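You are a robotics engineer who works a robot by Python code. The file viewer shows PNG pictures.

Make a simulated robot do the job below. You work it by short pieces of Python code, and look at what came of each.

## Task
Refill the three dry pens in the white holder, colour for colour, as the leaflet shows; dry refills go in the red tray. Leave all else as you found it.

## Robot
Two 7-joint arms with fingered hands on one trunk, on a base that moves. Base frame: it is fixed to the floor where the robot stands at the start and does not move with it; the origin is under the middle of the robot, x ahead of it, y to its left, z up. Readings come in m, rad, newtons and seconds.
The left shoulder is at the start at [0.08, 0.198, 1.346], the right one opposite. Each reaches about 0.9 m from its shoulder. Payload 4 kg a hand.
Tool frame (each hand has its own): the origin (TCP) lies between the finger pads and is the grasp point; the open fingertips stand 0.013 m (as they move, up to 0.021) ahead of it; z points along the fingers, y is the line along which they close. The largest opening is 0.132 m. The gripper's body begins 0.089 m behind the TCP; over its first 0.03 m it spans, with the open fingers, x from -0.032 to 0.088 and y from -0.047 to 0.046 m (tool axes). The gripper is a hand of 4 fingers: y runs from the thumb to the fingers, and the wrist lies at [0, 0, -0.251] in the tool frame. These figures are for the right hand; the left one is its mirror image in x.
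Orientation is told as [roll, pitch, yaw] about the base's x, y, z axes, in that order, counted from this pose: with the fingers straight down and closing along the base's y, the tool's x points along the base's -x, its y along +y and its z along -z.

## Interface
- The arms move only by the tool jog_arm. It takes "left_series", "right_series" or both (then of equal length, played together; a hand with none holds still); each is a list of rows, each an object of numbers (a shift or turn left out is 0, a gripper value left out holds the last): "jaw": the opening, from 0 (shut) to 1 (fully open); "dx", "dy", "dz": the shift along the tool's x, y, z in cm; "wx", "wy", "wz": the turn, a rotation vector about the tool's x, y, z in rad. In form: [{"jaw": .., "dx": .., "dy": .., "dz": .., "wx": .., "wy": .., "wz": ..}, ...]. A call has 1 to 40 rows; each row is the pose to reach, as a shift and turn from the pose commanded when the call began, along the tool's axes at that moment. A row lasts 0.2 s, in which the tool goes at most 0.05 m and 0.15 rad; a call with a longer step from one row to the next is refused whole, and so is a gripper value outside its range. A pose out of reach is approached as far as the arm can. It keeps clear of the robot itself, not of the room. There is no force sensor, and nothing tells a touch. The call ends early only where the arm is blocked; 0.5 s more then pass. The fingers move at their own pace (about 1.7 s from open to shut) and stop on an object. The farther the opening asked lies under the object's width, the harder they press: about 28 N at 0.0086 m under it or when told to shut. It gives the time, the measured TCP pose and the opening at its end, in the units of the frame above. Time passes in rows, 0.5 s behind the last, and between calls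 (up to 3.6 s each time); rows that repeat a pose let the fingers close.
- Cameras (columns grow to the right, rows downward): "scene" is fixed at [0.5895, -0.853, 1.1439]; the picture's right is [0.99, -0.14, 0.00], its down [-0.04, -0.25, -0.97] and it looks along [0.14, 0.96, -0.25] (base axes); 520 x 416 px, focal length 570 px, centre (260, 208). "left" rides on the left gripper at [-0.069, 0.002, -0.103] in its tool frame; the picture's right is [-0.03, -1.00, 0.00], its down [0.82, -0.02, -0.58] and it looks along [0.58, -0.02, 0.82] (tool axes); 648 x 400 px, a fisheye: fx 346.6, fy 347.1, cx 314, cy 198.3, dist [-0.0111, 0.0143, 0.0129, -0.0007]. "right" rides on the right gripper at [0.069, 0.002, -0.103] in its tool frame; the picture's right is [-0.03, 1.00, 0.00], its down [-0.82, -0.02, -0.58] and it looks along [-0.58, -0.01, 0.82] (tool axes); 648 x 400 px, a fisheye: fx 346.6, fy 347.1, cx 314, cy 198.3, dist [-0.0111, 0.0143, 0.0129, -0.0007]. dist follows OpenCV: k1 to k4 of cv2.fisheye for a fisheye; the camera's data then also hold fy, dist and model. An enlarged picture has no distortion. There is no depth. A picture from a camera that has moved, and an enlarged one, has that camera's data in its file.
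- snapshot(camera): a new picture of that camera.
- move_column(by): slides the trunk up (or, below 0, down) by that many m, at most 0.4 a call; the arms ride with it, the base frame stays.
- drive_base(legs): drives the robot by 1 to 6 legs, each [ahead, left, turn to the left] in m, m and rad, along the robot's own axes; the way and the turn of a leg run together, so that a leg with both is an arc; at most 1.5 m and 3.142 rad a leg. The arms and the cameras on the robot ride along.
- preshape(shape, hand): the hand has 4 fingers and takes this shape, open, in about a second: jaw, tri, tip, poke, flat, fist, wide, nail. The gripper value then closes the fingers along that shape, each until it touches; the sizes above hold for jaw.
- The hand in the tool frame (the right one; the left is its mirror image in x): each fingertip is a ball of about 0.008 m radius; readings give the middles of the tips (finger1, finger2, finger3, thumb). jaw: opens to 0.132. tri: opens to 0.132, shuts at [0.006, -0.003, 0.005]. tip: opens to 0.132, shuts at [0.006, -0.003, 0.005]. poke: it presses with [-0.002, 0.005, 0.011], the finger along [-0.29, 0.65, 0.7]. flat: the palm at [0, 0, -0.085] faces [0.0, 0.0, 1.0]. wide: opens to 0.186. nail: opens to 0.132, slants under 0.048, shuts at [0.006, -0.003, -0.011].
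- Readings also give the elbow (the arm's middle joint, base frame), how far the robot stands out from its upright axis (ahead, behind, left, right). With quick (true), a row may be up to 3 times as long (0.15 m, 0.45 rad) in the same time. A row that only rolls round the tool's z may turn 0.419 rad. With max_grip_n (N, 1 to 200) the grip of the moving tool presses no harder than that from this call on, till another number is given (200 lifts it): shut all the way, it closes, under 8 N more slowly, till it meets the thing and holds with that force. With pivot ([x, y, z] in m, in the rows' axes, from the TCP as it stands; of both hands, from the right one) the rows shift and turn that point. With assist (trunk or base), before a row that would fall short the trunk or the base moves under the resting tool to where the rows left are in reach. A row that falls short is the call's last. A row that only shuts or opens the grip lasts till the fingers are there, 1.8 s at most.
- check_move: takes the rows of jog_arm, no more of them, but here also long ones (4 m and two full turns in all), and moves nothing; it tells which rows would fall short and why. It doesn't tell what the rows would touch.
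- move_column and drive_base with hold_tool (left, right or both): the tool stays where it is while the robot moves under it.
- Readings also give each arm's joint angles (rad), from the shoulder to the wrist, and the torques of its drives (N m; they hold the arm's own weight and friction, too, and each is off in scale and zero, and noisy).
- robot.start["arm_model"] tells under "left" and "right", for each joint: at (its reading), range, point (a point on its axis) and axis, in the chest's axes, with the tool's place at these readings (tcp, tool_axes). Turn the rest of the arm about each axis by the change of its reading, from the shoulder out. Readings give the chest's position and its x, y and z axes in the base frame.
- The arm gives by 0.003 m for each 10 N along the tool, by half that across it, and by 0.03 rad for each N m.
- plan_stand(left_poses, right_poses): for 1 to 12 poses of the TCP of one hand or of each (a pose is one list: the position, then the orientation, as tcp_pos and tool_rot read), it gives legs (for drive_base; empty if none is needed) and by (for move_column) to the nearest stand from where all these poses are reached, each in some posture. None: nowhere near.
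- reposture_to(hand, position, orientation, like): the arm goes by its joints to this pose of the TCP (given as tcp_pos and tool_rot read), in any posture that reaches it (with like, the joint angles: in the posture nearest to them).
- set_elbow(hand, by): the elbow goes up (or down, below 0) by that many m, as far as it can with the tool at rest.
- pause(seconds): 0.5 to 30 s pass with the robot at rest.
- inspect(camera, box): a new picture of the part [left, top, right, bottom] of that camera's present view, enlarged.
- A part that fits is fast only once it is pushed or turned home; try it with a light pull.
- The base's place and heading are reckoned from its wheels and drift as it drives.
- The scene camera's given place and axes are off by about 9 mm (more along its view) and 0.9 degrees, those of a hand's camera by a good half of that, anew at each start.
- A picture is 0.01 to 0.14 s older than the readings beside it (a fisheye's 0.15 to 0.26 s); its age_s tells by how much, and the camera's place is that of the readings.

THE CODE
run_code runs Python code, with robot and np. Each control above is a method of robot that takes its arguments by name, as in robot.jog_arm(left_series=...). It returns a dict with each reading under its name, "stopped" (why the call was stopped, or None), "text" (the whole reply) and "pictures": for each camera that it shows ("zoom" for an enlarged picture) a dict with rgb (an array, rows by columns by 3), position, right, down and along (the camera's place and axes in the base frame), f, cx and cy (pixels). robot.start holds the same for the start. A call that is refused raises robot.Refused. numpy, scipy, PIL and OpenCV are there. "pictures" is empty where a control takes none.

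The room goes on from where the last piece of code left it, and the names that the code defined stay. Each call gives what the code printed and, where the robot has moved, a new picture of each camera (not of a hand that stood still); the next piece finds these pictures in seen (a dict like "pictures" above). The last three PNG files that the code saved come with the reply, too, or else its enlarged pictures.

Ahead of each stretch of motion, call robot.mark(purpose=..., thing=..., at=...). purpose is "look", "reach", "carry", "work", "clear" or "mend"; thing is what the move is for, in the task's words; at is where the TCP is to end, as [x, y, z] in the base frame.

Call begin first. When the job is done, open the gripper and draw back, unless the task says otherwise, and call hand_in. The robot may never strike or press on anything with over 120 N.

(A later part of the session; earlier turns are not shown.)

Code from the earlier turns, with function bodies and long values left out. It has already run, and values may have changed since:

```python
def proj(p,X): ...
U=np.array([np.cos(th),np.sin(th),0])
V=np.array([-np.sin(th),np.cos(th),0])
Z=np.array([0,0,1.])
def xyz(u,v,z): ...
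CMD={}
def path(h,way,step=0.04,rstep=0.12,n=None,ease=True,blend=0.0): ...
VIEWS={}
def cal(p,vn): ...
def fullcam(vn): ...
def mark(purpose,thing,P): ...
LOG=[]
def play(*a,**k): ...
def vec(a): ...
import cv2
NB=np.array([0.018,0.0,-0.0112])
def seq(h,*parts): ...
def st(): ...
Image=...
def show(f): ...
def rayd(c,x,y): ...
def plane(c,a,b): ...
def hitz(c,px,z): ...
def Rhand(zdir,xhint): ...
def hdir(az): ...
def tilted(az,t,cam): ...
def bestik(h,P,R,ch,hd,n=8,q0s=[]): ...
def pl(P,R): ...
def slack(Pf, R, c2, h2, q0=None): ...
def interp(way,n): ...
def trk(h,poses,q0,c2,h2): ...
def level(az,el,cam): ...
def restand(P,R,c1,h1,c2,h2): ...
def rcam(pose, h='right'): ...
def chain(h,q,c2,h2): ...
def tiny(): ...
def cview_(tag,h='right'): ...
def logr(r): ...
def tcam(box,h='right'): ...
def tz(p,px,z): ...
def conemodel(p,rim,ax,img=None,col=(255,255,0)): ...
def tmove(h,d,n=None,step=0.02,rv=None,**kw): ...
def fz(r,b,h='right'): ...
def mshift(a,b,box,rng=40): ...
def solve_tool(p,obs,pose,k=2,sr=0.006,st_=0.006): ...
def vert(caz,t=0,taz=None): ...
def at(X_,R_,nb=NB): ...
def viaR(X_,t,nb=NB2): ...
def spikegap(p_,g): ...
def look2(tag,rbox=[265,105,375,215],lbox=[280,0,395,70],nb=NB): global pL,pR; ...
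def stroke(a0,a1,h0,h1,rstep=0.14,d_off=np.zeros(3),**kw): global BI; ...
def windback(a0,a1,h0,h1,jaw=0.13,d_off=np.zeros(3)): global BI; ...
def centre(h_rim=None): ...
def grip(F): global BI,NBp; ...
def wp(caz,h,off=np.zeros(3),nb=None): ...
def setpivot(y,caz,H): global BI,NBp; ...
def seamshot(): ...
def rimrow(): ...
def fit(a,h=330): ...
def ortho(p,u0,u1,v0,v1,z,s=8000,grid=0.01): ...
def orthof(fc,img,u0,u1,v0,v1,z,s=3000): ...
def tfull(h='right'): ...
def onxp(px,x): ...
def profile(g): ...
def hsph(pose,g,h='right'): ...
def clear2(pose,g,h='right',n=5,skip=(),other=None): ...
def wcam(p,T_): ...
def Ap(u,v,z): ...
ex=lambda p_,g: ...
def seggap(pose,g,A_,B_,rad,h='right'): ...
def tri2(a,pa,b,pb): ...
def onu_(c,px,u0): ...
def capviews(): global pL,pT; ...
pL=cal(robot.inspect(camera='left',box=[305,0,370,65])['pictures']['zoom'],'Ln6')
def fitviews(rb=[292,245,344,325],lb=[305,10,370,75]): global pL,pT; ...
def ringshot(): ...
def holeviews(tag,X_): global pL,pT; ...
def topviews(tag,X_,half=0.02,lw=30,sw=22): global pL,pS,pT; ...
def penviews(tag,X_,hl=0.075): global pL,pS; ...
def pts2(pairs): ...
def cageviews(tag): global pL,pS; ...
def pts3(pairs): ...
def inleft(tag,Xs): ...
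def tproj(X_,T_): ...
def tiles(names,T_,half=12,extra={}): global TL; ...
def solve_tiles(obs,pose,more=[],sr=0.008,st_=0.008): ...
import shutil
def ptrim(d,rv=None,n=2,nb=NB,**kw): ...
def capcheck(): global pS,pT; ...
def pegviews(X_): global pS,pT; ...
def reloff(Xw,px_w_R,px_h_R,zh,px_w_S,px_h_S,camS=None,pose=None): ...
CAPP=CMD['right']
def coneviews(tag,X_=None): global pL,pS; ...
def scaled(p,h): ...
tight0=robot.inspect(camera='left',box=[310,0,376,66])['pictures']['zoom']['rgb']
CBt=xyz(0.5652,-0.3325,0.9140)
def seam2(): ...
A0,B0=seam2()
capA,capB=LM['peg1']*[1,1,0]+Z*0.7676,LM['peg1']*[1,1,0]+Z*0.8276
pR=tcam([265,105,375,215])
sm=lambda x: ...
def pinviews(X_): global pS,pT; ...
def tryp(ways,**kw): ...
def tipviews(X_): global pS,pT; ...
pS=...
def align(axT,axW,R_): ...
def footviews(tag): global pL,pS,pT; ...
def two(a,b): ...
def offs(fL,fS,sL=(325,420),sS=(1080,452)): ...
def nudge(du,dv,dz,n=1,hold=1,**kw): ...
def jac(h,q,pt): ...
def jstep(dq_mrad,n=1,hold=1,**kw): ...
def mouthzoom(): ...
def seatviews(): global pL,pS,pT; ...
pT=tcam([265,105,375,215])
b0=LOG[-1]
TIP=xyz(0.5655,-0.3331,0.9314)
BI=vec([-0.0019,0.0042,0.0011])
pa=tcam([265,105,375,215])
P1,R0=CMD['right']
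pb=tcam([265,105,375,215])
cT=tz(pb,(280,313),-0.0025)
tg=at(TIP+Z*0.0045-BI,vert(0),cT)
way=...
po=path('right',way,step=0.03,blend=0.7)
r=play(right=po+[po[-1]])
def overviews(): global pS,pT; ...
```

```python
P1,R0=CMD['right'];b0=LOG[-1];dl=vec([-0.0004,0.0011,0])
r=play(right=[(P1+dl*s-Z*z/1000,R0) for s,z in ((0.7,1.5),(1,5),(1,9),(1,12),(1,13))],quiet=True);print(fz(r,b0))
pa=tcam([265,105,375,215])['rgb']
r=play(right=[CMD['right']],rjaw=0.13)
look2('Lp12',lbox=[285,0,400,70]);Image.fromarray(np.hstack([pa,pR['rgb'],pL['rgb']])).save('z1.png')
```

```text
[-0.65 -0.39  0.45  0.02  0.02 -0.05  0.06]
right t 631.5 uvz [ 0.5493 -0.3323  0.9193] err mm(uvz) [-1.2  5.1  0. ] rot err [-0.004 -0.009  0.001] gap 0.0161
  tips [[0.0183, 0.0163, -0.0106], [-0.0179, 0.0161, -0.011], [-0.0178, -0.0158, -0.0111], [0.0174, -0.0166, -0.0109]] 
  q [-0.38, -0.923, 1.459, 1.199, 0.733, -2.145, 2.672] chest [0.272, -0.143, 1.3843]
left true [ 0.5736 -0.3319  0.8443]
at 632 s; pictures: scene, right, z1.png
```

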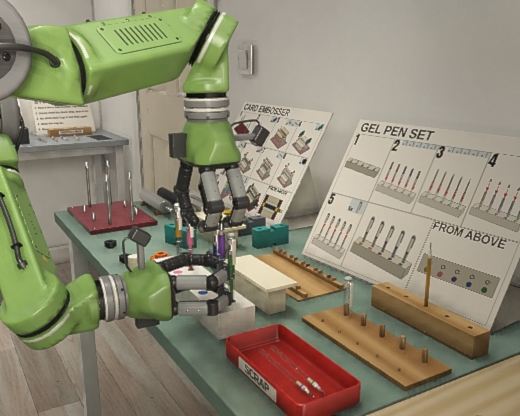

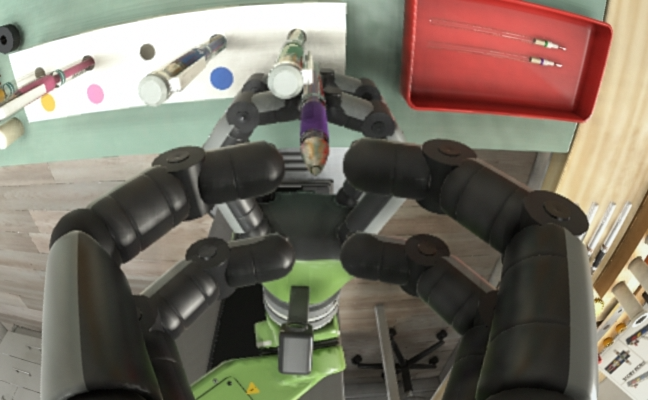

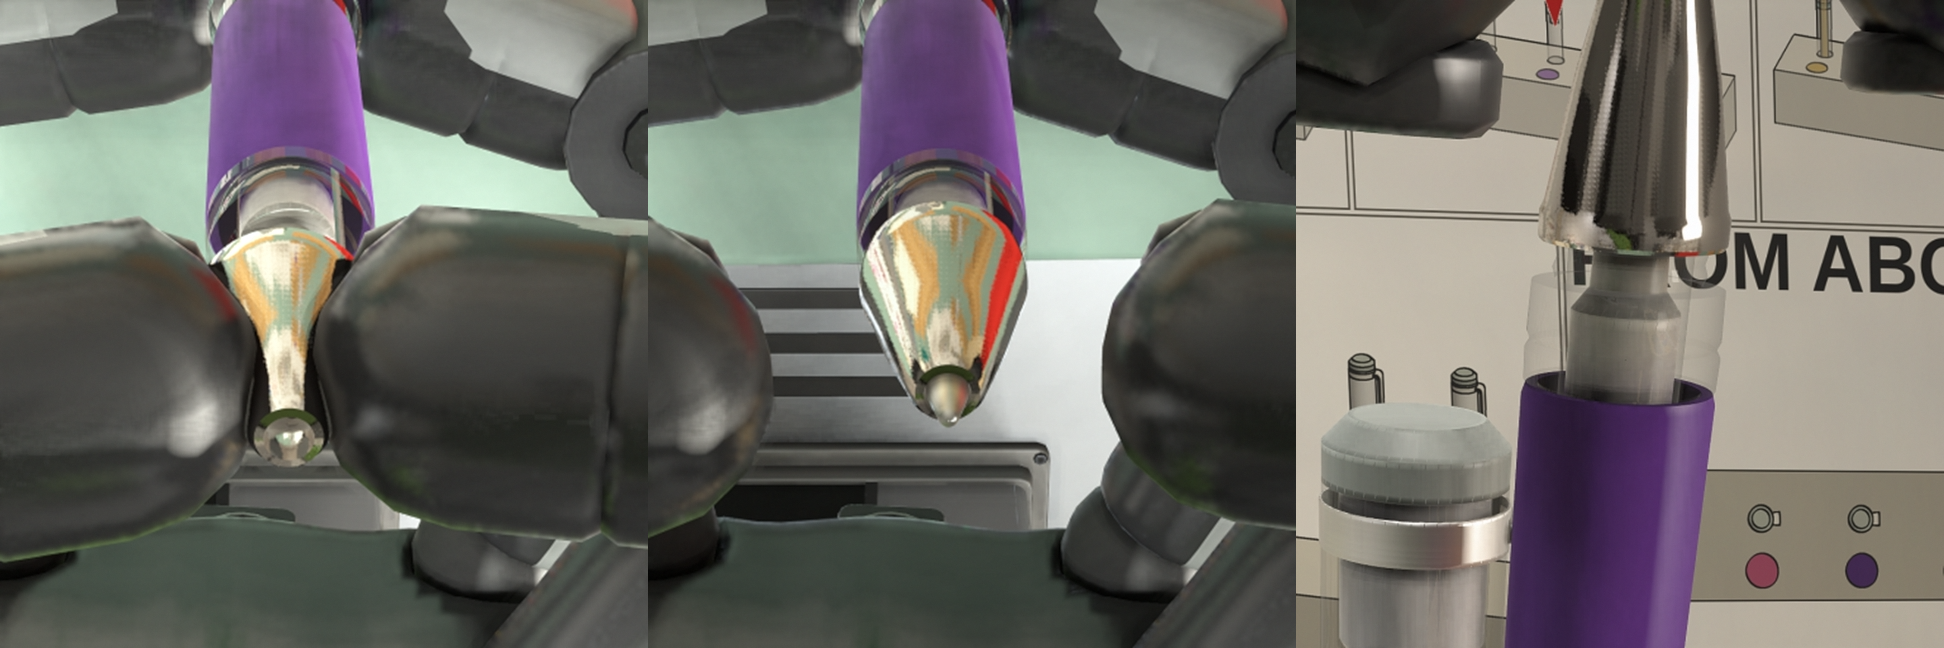

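```python
CBt=xyz(0.5655,-0.3331,0.9140);BI=vec([-0.0018,0.0044,0.0012]);NBp=NB+np.array([0,-0.0007,0])
P1,R0=CMD['right'];d0=(P1+R0@NBp)-(CBt-BI);print(np.round([d0@U*1e3,d0@V*1e3,d0[2]*1e3],1))
n=20;w=np.r_[0.4,0.8,np.ones(n-4),0.7,0.3];s=np.cumsum(w)/w.sum();H0=d0[2]*1e3;lat0=d0*[1,1,0]
po=[wp(330*t,H0+(10.6-H0)*t,lat0*(1-t)) for t in s]
mark('reach','purple cone',po[-1][0])
r=play(right=po+[po[-1]]*2,quick=True)
look2('Lp12',lbox=[285,0,400,70]);centre()
```

```text
[ 1.2  0.9 17.7]
right t 636.0 uvz [ 0.5486 -0.325   0.9121] err mm(uvz) [-2.8  4.1 -0.1] rot err [-0.002 -0.01  -0.   ] gap 0.0173
  tips [[0.0172, 0.0168, -0.0113], [-0.0179, 0.0161, -0.011], [-0.018, -0.0165, -0.0108], [0.0174, -0.0166, -0.0109]] 
  q [-0.403, -0.457, 0.665, 1.765, 1.04, -2.583, -2.761] chest [0.2722, -0.1428, 1.3843]
left true [ 0.5737 -0.3318  0.8442]
-0.002 [296. 283.]
-0.0178 [297. 437.]
at 636 s; pictures: scene, right, z1.png
```

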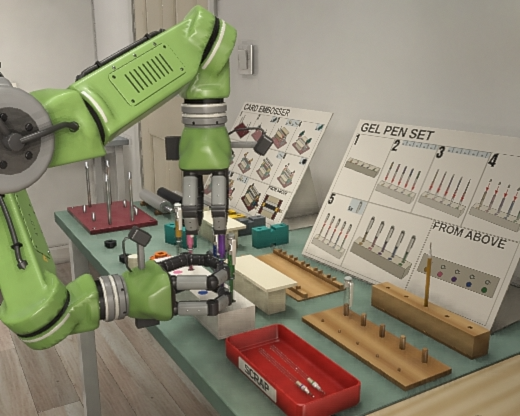

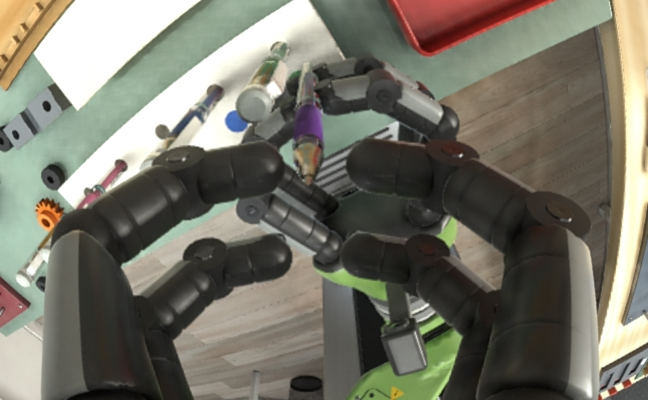

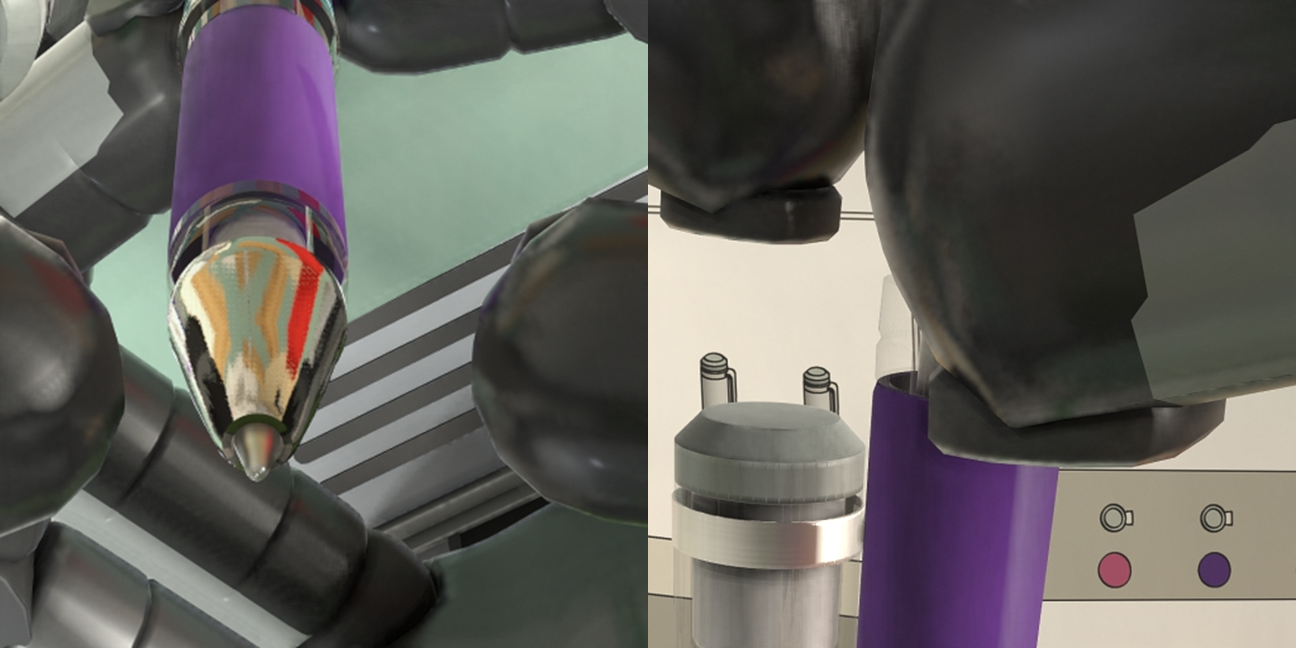

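```python
BI=BI-CMD['right'][1]@np.array([-0.0011,-0.0013,0])
mark('work','purple cone',wp(-12,9.5)[0])
r=play(right=[wp(330,10.8)],quiet=True)
t=grip(10);setpivot((t[0,1]+t[3,1])/2,330,10.8);b0=LOG[-1]
r=stroke(330,180,10.8,9.8,d_off=vec([0.0008,-0.0008,0]));print(fz(r,b0))
A2,B2=seam2();pR=tcam([265,105,375,215])
Image.fromarray(np.hstack([pR['rgb'],A2,B2])).save('z1.png')
```

```text
tips [[17.8, 8.5, -11.4], [-17.7, 4.5, -11.8], [-18.0, -5.9, -11.5], [17.1, -9.2, -12.0]]
right t 643.0 uvz [ 0.583  -0.3316  0.9124] err mm(uvz) [-2.7  5.   1. ] rot err [ 0.002 -0.008 -0.007] gap 0.0016
  tips [[0.0179, 0.0084, -0.0112], [-0.0177, 0.0045, -0.0118], [-0.018, -0.0059, -0.0115], [0.0171, -0.0086, -0.0111]] 
  q [-0.34, -0.606, 1.119, 1.323, 0.843, -2.309, -0.398] chest [0.2722, -0.1428, 1.3843]
[0.23 1.24 3.07 0.32 0.08 0.22 0.02]
at 643 s; pictures: scene, right, left, z1.png
```

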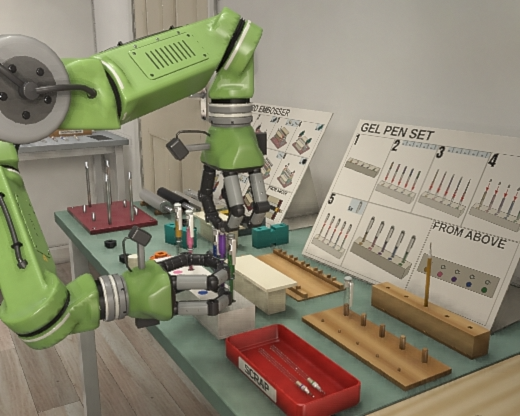

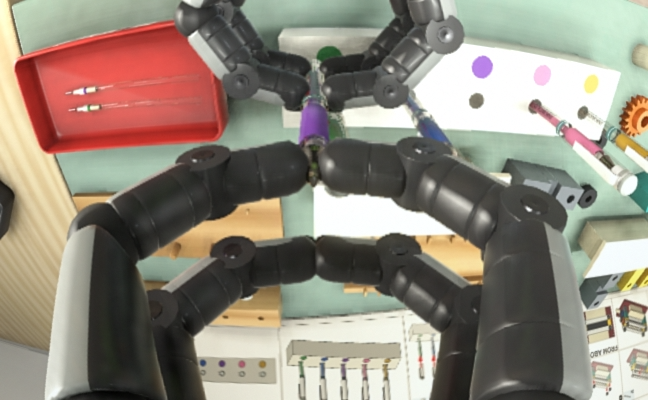

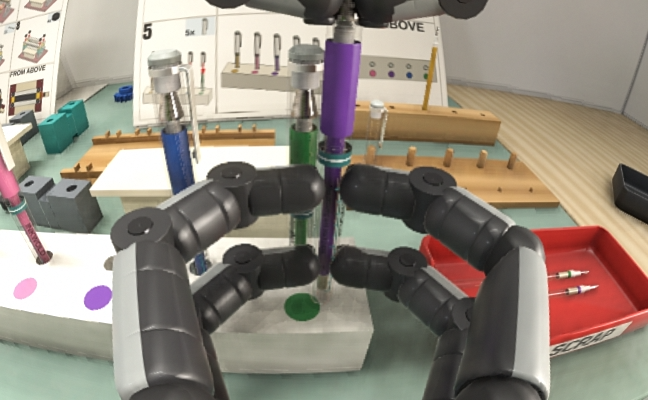

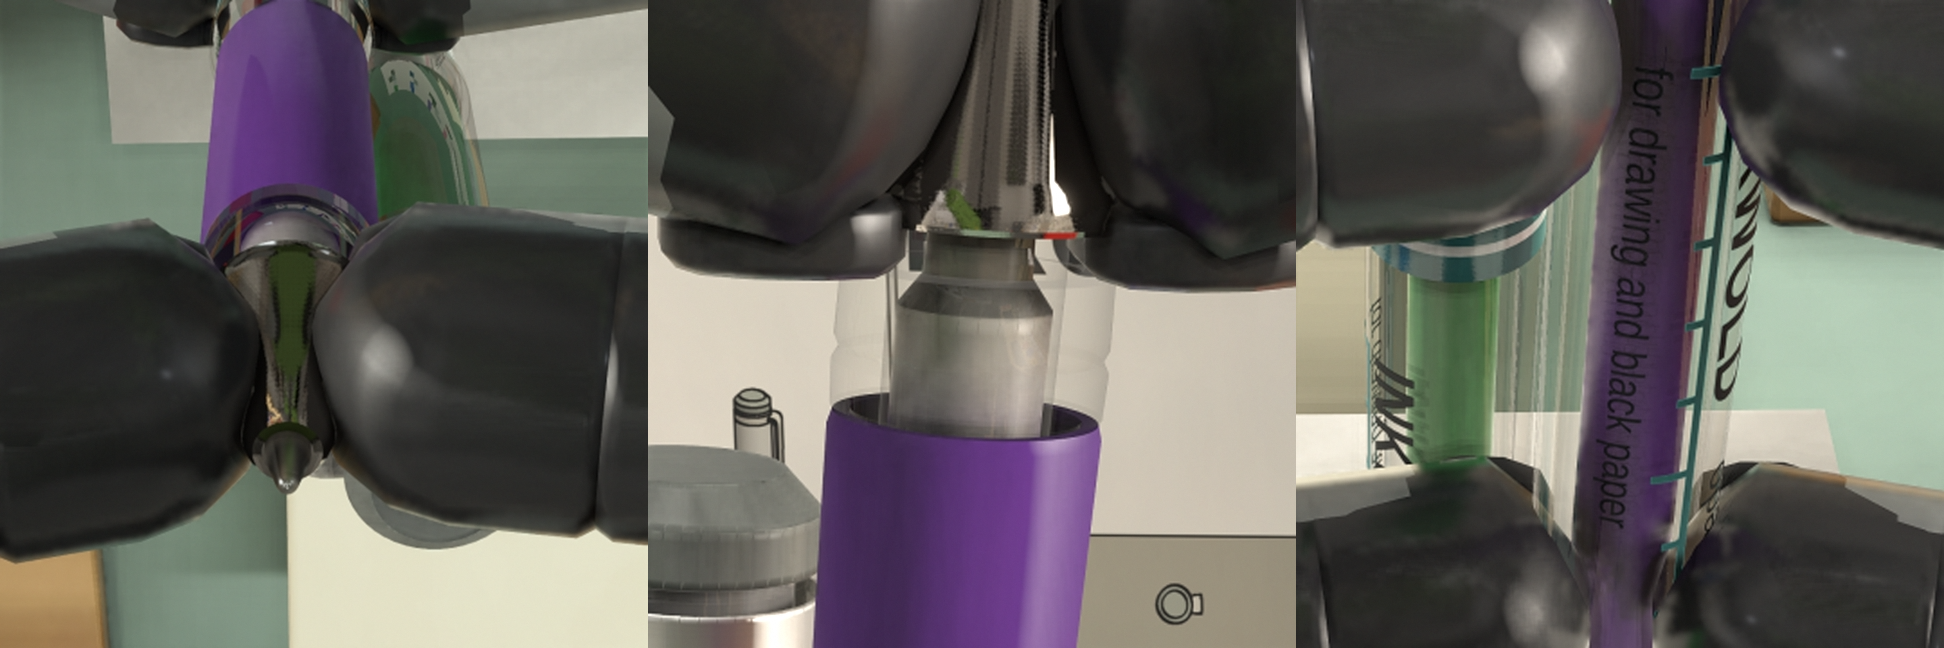

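```python
def setpiv(x,y,caz,H):
    global NBp,BI
    old=wp(caz,H)[0];NBp=np.array([x,y,NB[2]]);BI=BI+(wp(caz,H)[0]-old)
setpiv(0.0165,-0.0005,180,9.8);print(np.round([BI@U*1e3,BI@V*1e3,BI[2]*1e3],1))
r=stroke(180,-12,9.8,10.0,quiet=True)
# centre the open hand again for the next stroke
BIold=BI.copy();setpiv(0.018,-0.0006,-12,10.0)
want=vec([-0.0004,0.0043,0.0012]);print(np.round([BI@U*1e3,BI@V*1e3],1))
r=windback(-12,330,10.0,10.4,d_off=BI-want)
look2('Lp12',lbox=[285,0,400,70])
```

```text
[-3.6  4.   1.2]
[-5.1  4.2]
right t 655.0 uvz [ 0.548  -0.3253  0.912 ] err mm(uvz) [-2.   3.6  0. ] rot err [-0.002 -0.011 -0.005] gap 0.0169
  tips [[0.0182, 0.0171, -0.0104], [-0.0174, 0.0175, -0.0115], [-0.0173, -0.016, -0.0112], [0.0192, -0.0176, -0.0102]] 
  q [-0.405, -0.606, 0.922, 1.588, 0.927, -2.435, -2.868] chest [0.2721, -0.1429, 1.3843]
left true [ 0.5737 -0.3318  0.8442]
at 655 s; pictures: scene, right, left, z1.png
```

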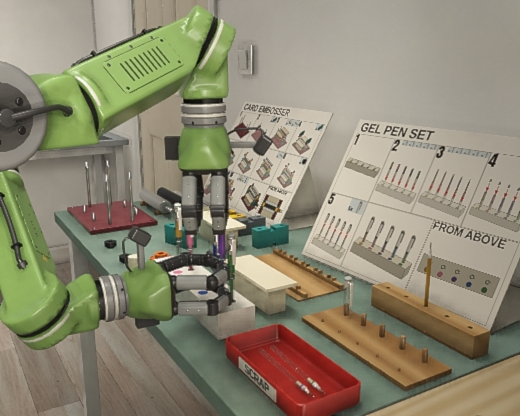

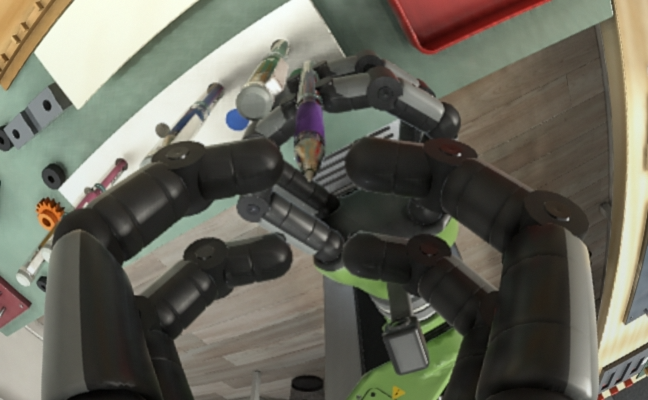

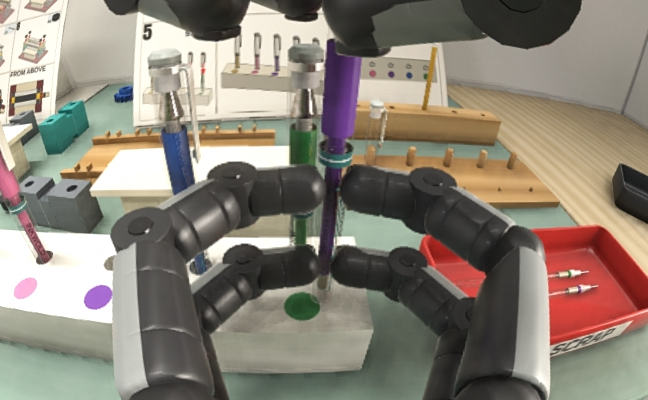

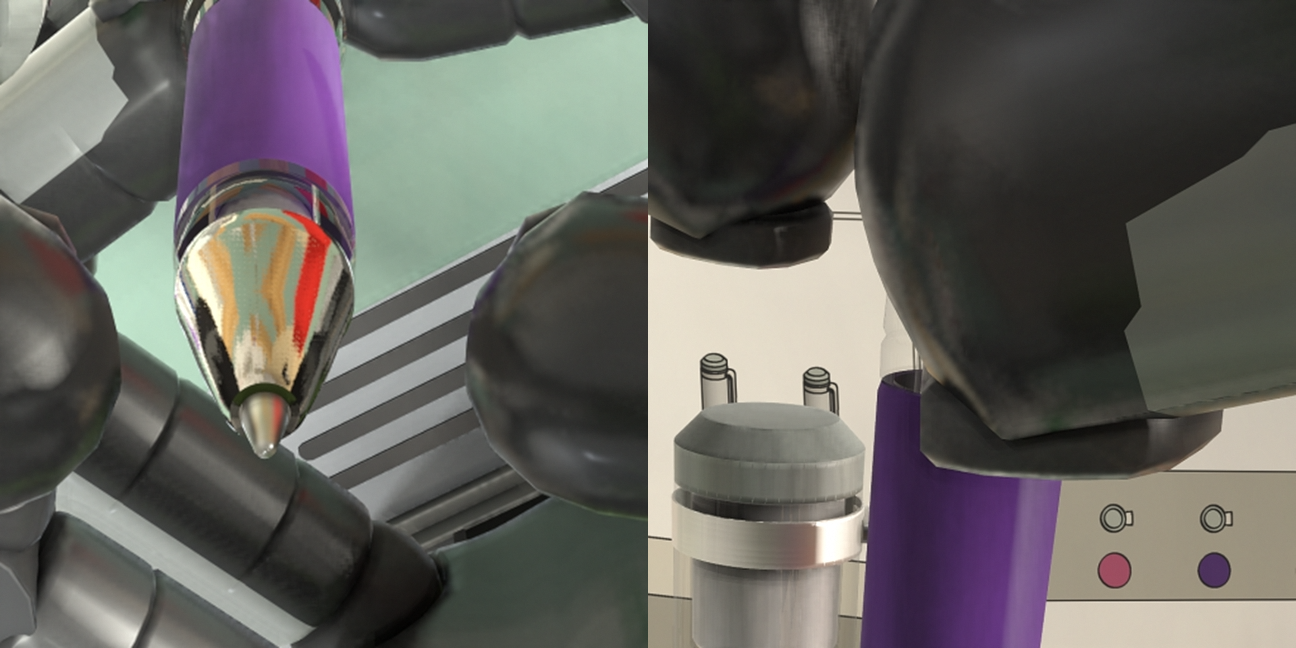

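```python
BI=BI-CMD['right'][1]@np.array([0,-0.001,0])
r=play(right=[wp(330,10.5)],quiet=True)
t=grip(12);setpiv(0.018,(t[0,1]+t[3,1])/2,330,10.5);b0=LOG[-1]
r=stroke(330,180,10.5,9.7,d_off=vec([0.0008,-0.0006,0]))
A2,B2=seam2();pR=tcam([265,105,375,215])
Image.fromarray(np.hstack([pR['rgb'],A2,B2])).save('z1.png')
```

```text
tips [[18.7, 8.5, -10.4], [-18.0, 5.7, -12.0], [-18.3, -6.6, -11.4], [19.4, -10.0, -10.6]]
right t 662.2 uvz [ 0.5846 -0.3318  0.9123] err mm(uvz) [-0.7  4.4  1. ] rot err [-0.001 -0.006 -0.007] gap 0.0009
  tips [[0.0187, 0.0085, -0.0104], [-0.018, 0.0057, -0.012], [-0.0183, -0.0066, -0.0114], [0.0186, -0.0106, -0.0098]] 
  q [-0.34, -0.723, 1.344, 1.136, 0.761, -2.183, -0.478] chest [0.272, -0.1429, 1.3844]
at 662 s; pictures: scene, right, z1.png
```

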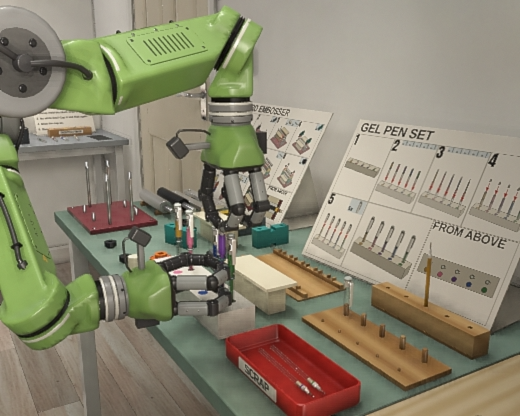

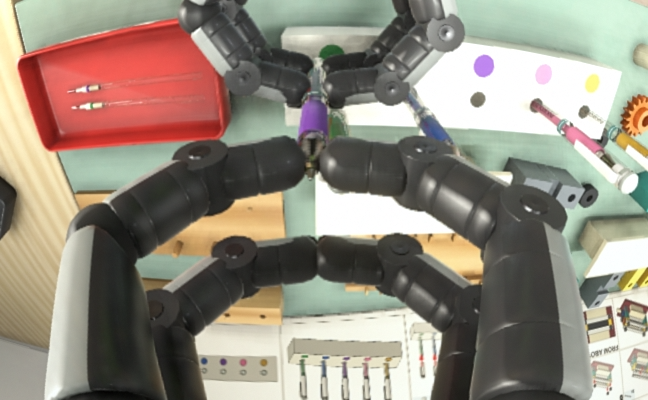

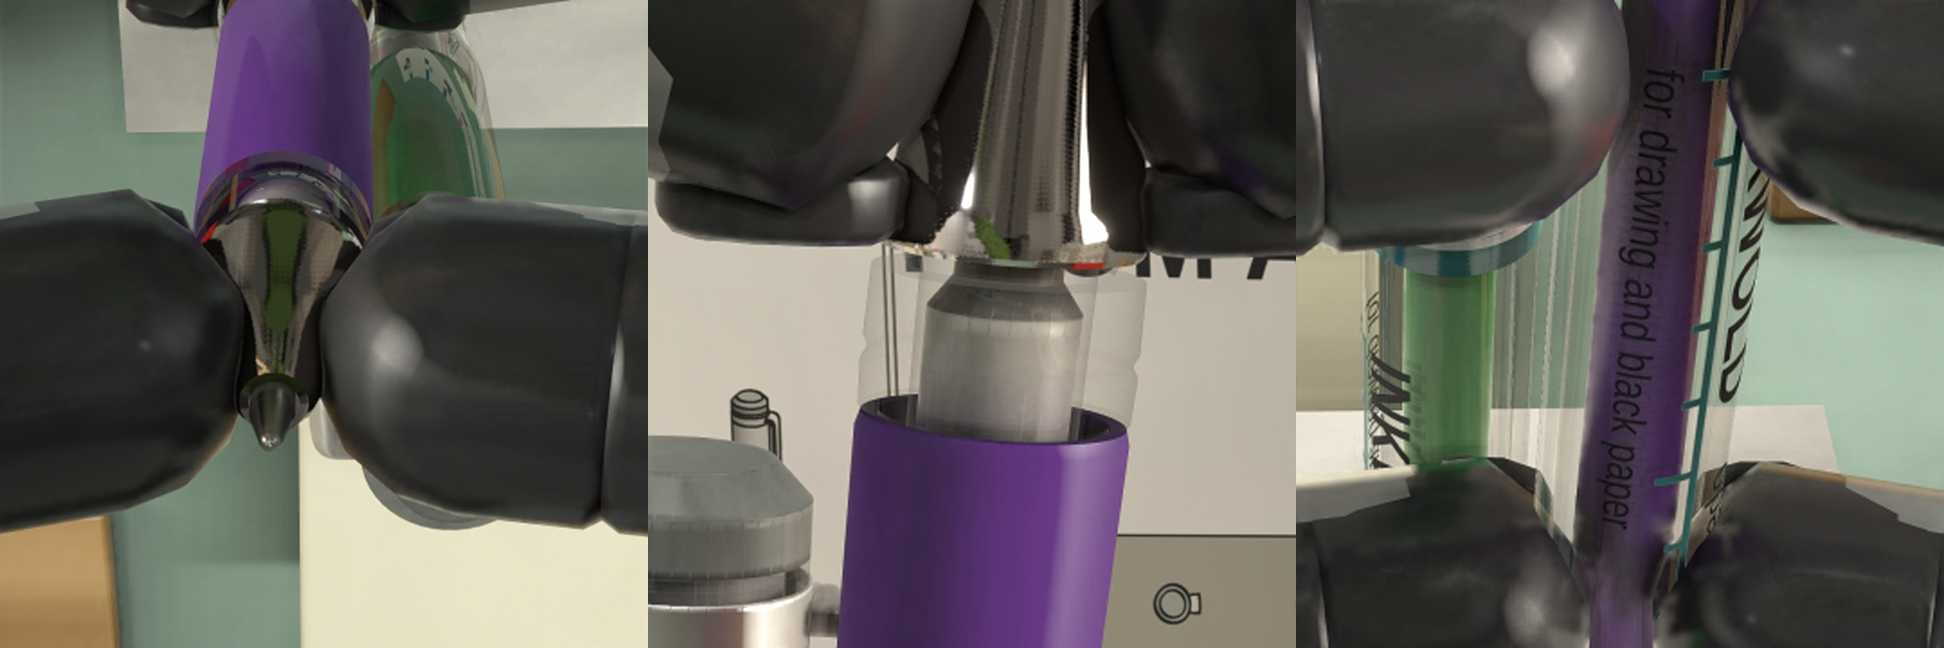

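```python
r=stroke(180,-12,9.7,9.3,d_off=vec([-0.0008,0.0005,0]),quiet=True)
setpiv(0.018,-0.0006,-12,9.3);want=vec([-0.0015,0.0048,0.0012]);print(np.round([BI@U*1e3,BI@V*1e3],1))
r=windback(-12,245,9.3,9.5,d_off=BI-want)
look2('Lp12',lbox=[285,0,400,70])
```

```text
[-0.9  3.6]
right t 673.3 uvz [ 0.5726 -0.3168  0.9117] err mm(uvz) [-1.5  4.5  0.6] rot err [-0.001 -0.008 -0.005] gap 0.0166
  tips [[0.0183, 0.0162, -0.0099], [-0.0179, 0.0154, -0.0113], [-0.0184, -0.0158, -0.0115], [0.0188, -0.0178, -0.0102]] 
  q [-0.396, -0.641, 1.141, 1.328, 0.838, -2.304, -1.487] chest [0.2722, -0.1428, 1.3843]
left true [ 0.5737 -0.3318  0.8442]
at 673 s; pictures: scene, right, z1.png
```

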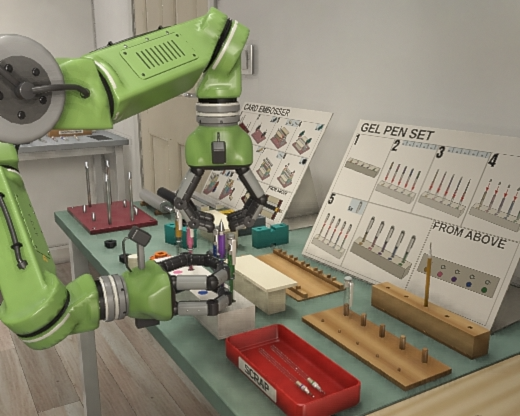

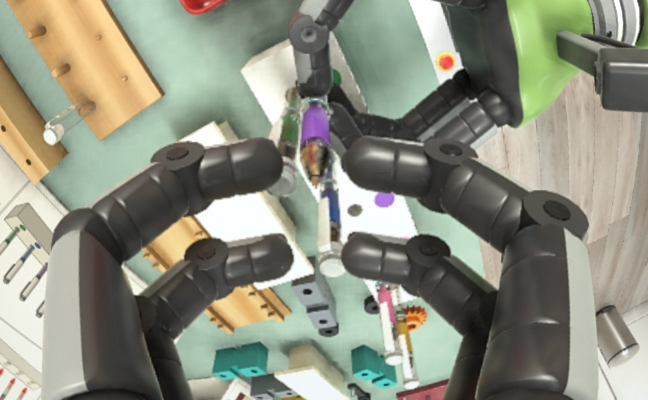

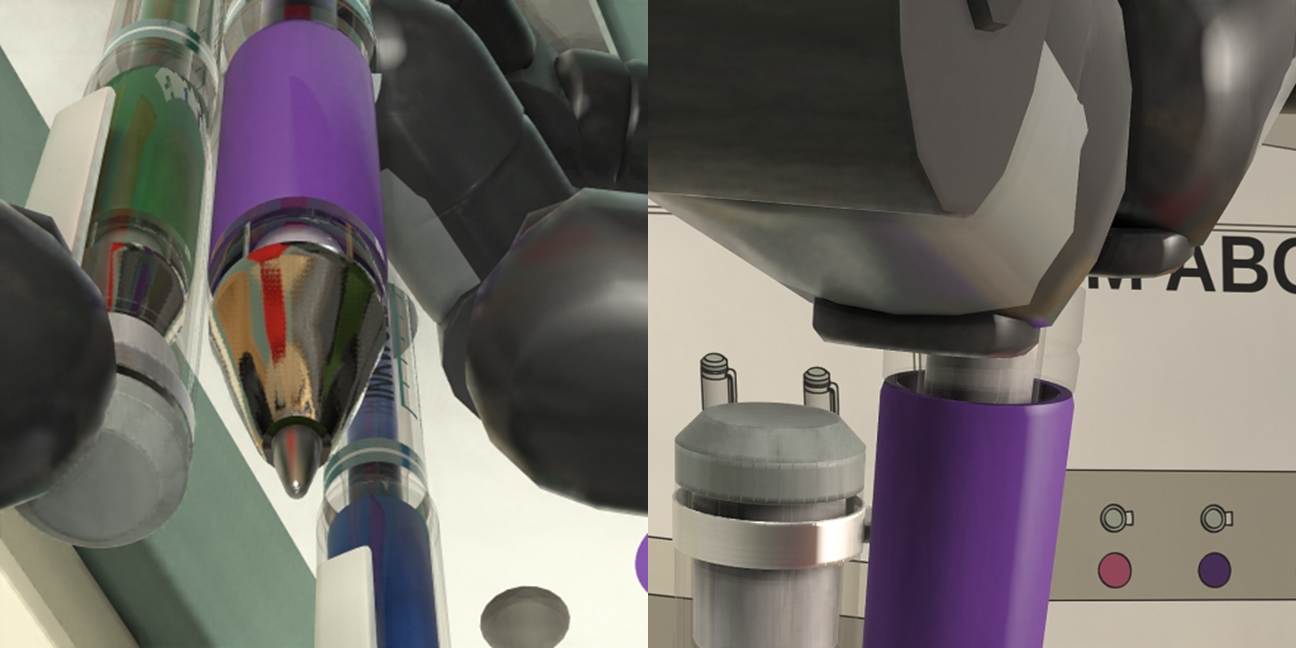

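```python
BI=BI-CMD['right'][1]@np.array([-0.0012,0.0004,0])
r=play(right=[wp(245,10.0)],quiet=True)
t=grip(20);setpiv(0.018,(t[0,1]+t[3,1])/2,245,10.0);b0=LOG[-1]
A1,B1=seam2()
r=stroke(245,180,10.0,9.8,rstep=0.11);print(fz(r,b0))
A2,B2=seam2();pR=tcam([265,105,375,215])
Image.fromarray(np.vstack([np.hstack([pR['rgb'],A2,tight0]),np.hstack([B1,B2,B0])])).save('z1.png')
```

```text
tips [[18.1, 8.9, -10.2], [-17.7, 5.1, -13.3], [-17.4, -4.5, -12.8], [17.8, -9.8, -11.4]]
right t 678.6 uvz [ 0.5816 -0.3314  0.9144] err mm(uvz) [-3.4  4.7  3. ] rot err [-0.003 -0.006 -0.002] gap 0.0001
  tips [[0.0181, 0.0089, -0.0102], [-0.0177, 0.0051, -0.0133], [-0.0174, -0.0045, -0.0128], [0.0178, -0.0098, -0.0114]] 
  q [-0.342, -0.712, 1.321, 1.159, 0.773, -2.206, -0.469] chest [0.2721, -0.1429, 1.3843]
[ 0.1  -1.31 -0.89 -0.73 -0.2  -0.21  0.04]
at 679 s; pictures: scene, right, z1.png
```

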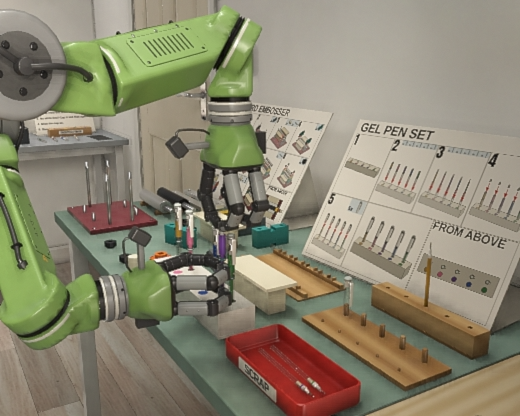

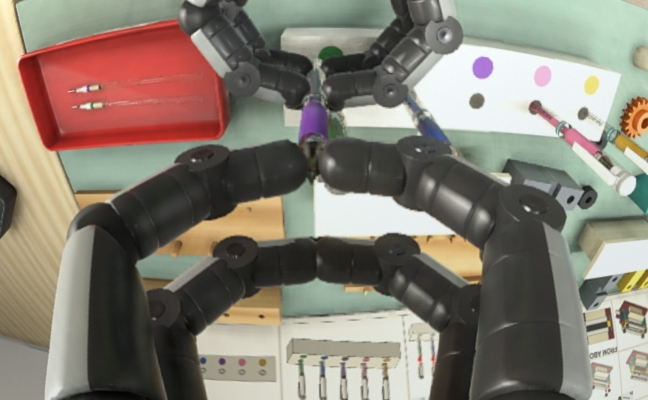

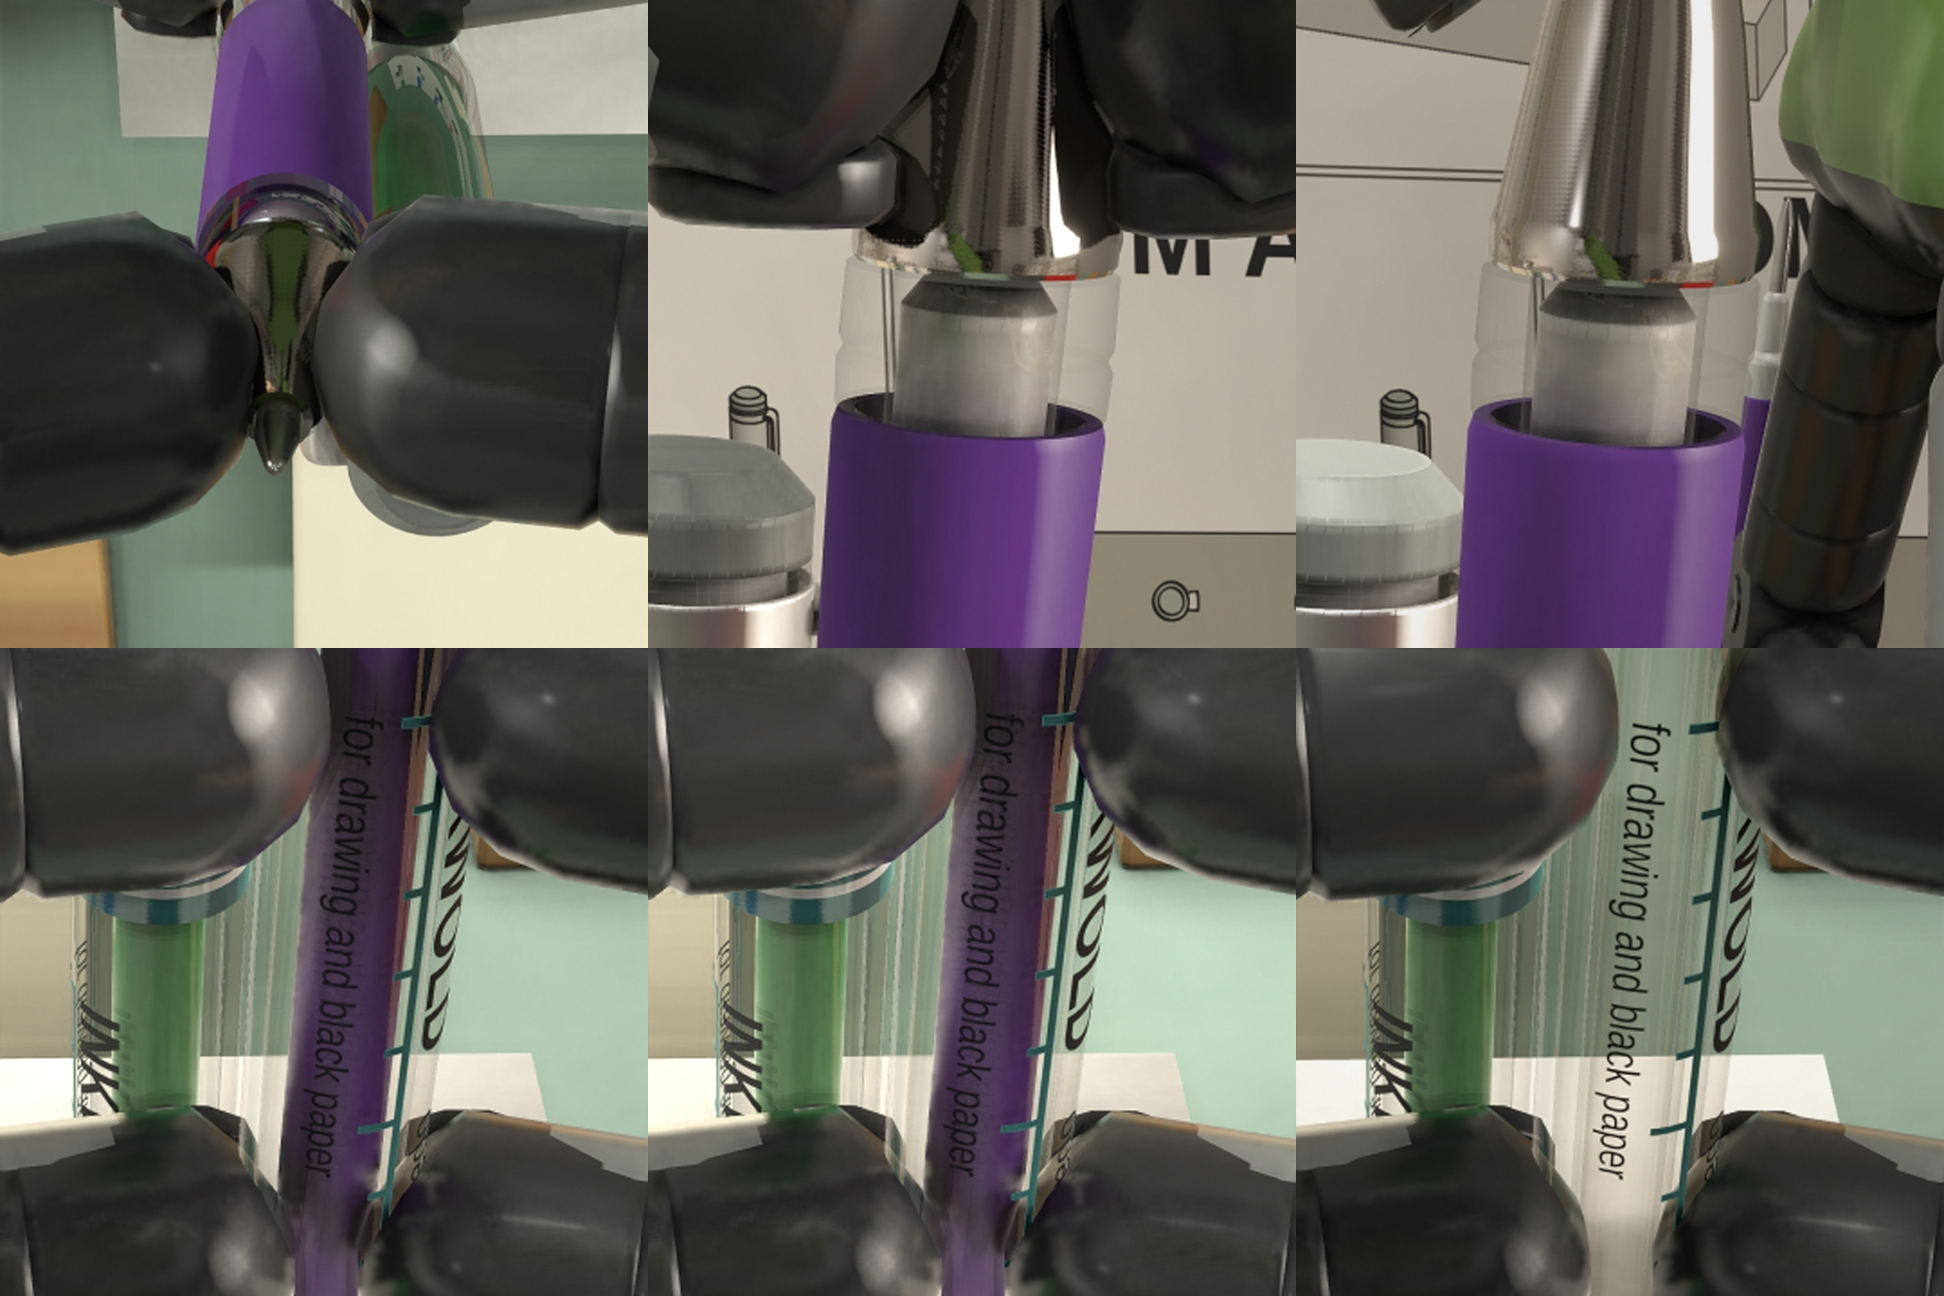

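```python
def seamdist(a):
    a=a.astype(float)
    red=(a[:,:,0]-a[:,:,1]-60).clip(0,None)*(a[:,:,2]<90);red[:200]=0;red[330:]=0;red[:,:330]=0
    yy,xx=np.mgrid[:a.shape[0],:a.shape[1]];ry=(red*yy).sum()/red.sum();rx=(red*xx).sum()/red.sum()
    pur=(a[:,:,2]-a[:,:,1]);row=pur[520];xs=np.where(row>25)[0];xs=xs[(xs>140)&(xs<470)];cx=int((xs.min()+min(xs.max(),xs.min()+285))/2)+8
    g=pur[425:470,cx-15:cx+15].mean(1);gr=np.gradient(g);gi=(gr-0.3*gr.max()).clip(0,None);sy=(gi*np.arange(425,470)).sum()/gi.sum()
    return round(ry,2),round(rx,1),round(sy,2),cx,round(sy-ry,2)
print(seamdist(tight0),seamdist(A0),seamdist(A2),seamdist(seam2()[0]))
Image.fromarray(np.hstack([cv2.resize(tight0[230:470,170:480],None,fx=3,fy=3,interpolation=cv2.INTER_CUBIC),cv2.resize(A2[223:463,181:491],None,fx=3,fy=3,interpolation=cv2.INTER_CUBIC)])).save('z1.png')
```

```text
(np.float64(284.8), np.float64(400.6), np.float64(445.67), 315, np.float64(160.87)) (np.float64(284.11), np.float64(397.9), np.float64(447.0), 316, np.float64(162.89)) (np.float64(277.59), np.float64(411.5), np.float64(436.48), 320, np.float64(158.89)) (np.float64(277.58), np.float64(411.5), np.float64(436.39), 320, np.float64(158.82))
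at 679 s; pictures: z1.png
```

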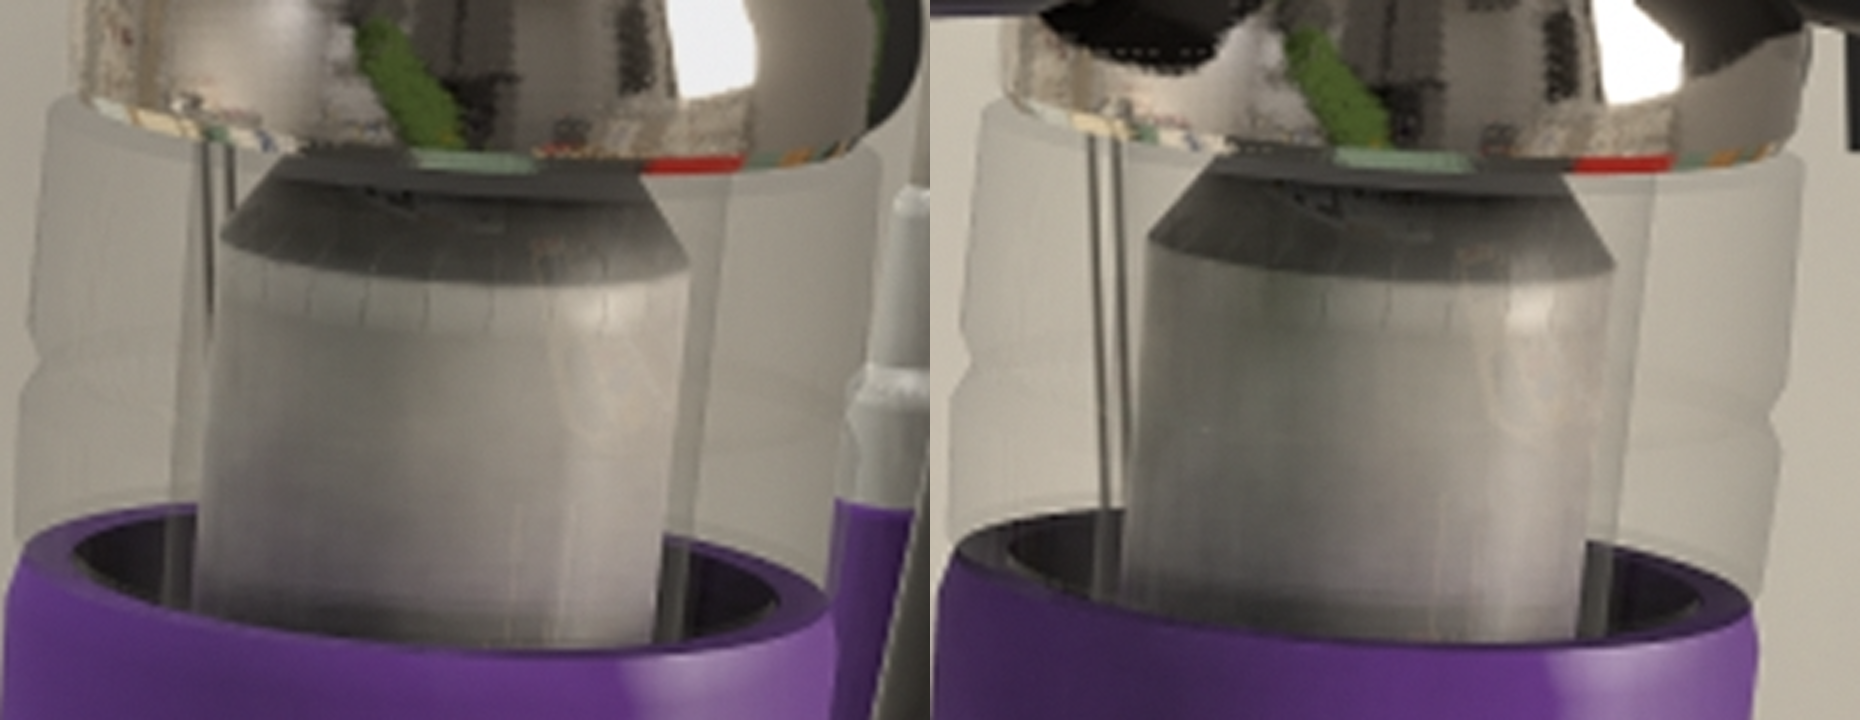

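```python
P1,R0=CMD['right'];mark('clear','purple cone',P1+Z*0.03)
r=play(right=[CMD['right']],rjaw=0.14,quiet=True)
BI=vec([-0.0018,0.0044,0.0012]);NBp=NB+np.array([0,-0.0007,0])
tg=(CAPP[0]+vec([-0.0012,0.0003,0.0035]),CAPP[1])
way=[(P1+Z*0.026,R0),at(xyz(0.62,-0.352,0.95)-BI,vert(140)),at(xyz(0.735,-0.39,0.872)-BI,vert(92)),(tg[0]+Z*0.024,tg[1])]
po=seq('right',(way,dict(step=0.04,rstep=0.135,blend=0.5)),([tg],dict(step=0.011)))
print(len(po),[min(clear2((p+BI,R_),18,n=1,other=(VIEWS['Lp5']['fit'],6,'left')).values()) for p,R_ in po],[seggap((p+BI,R_),18,CBt-Z*0.02,TIP,0.004) for p,R_ in po][:8],[seggap((p+BI,R_),18,capA,capB,0.0062) for p,R_ in po][-8:])
mark('reach','purple cap',tg[0])
r=play(right=po+[po[-1]],rjaw=0.15)
tiles(['pin1','pin2','pin3','peg2','peg3','ty','bc1','pin5','peg5','r4'],(CMD['right'][0]+vec([-0.002,0.003,0.002]),CMD['right'][1]));shutil.copy('z1.png','z2.png')
q_=proj(fullcam('S'),capB);pS=scaled(cal(robot.inspect(camera='scene',box=[int(q_[0])-25,int(q_[1])-20,int(q_[0])+25,int(q_[1])+40])['pictures']['zoom'],'S'),648)
pT=tcam([255,80,385,210]);Image.fromarray(np.hstack([pT['rgb'],pS['rgb']])).save('z1.png')
```

```text
19 [20.3, 33.7, 38.8, 38.7, 39.2, 42.8, 48.5, 49.1, 53.6, 60.2, 68.6, 57.0, 37.4, 21.3, 14.0, 12.2, 12.2, 12.2, 12.2] [4.6, 9.2, 14.2, 18.8, 26.1, 33.4, 41.4, 50.9] [53.5, 38.8, 24.5, 13.1, 7.3, 3.2, 1.2, 1.2]
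right t 684.2 uvz [ 0.7443 -0.4129  0.8092] err mm(uvz) [-2.8  3.2  2.7] rot err [ 0.    -0.009 -0.004] gap 0.0191
  tips [[0.0181, 0.0177, -0.0101], [-0.0169, 0.018, -0.0111], [-0.0179, -0.0176, -0.0111], [0.0182, -0.0176, -0.0113]] 
  q [-0.065, 0.08, 0.864, 0.456, 0.499, -1.665, 0.548] chest [0.2734, -0.1438, 1.3846]
ty out [540. 460.]
at 684 s; pictures: scene, right, z2.png, z1.png
```

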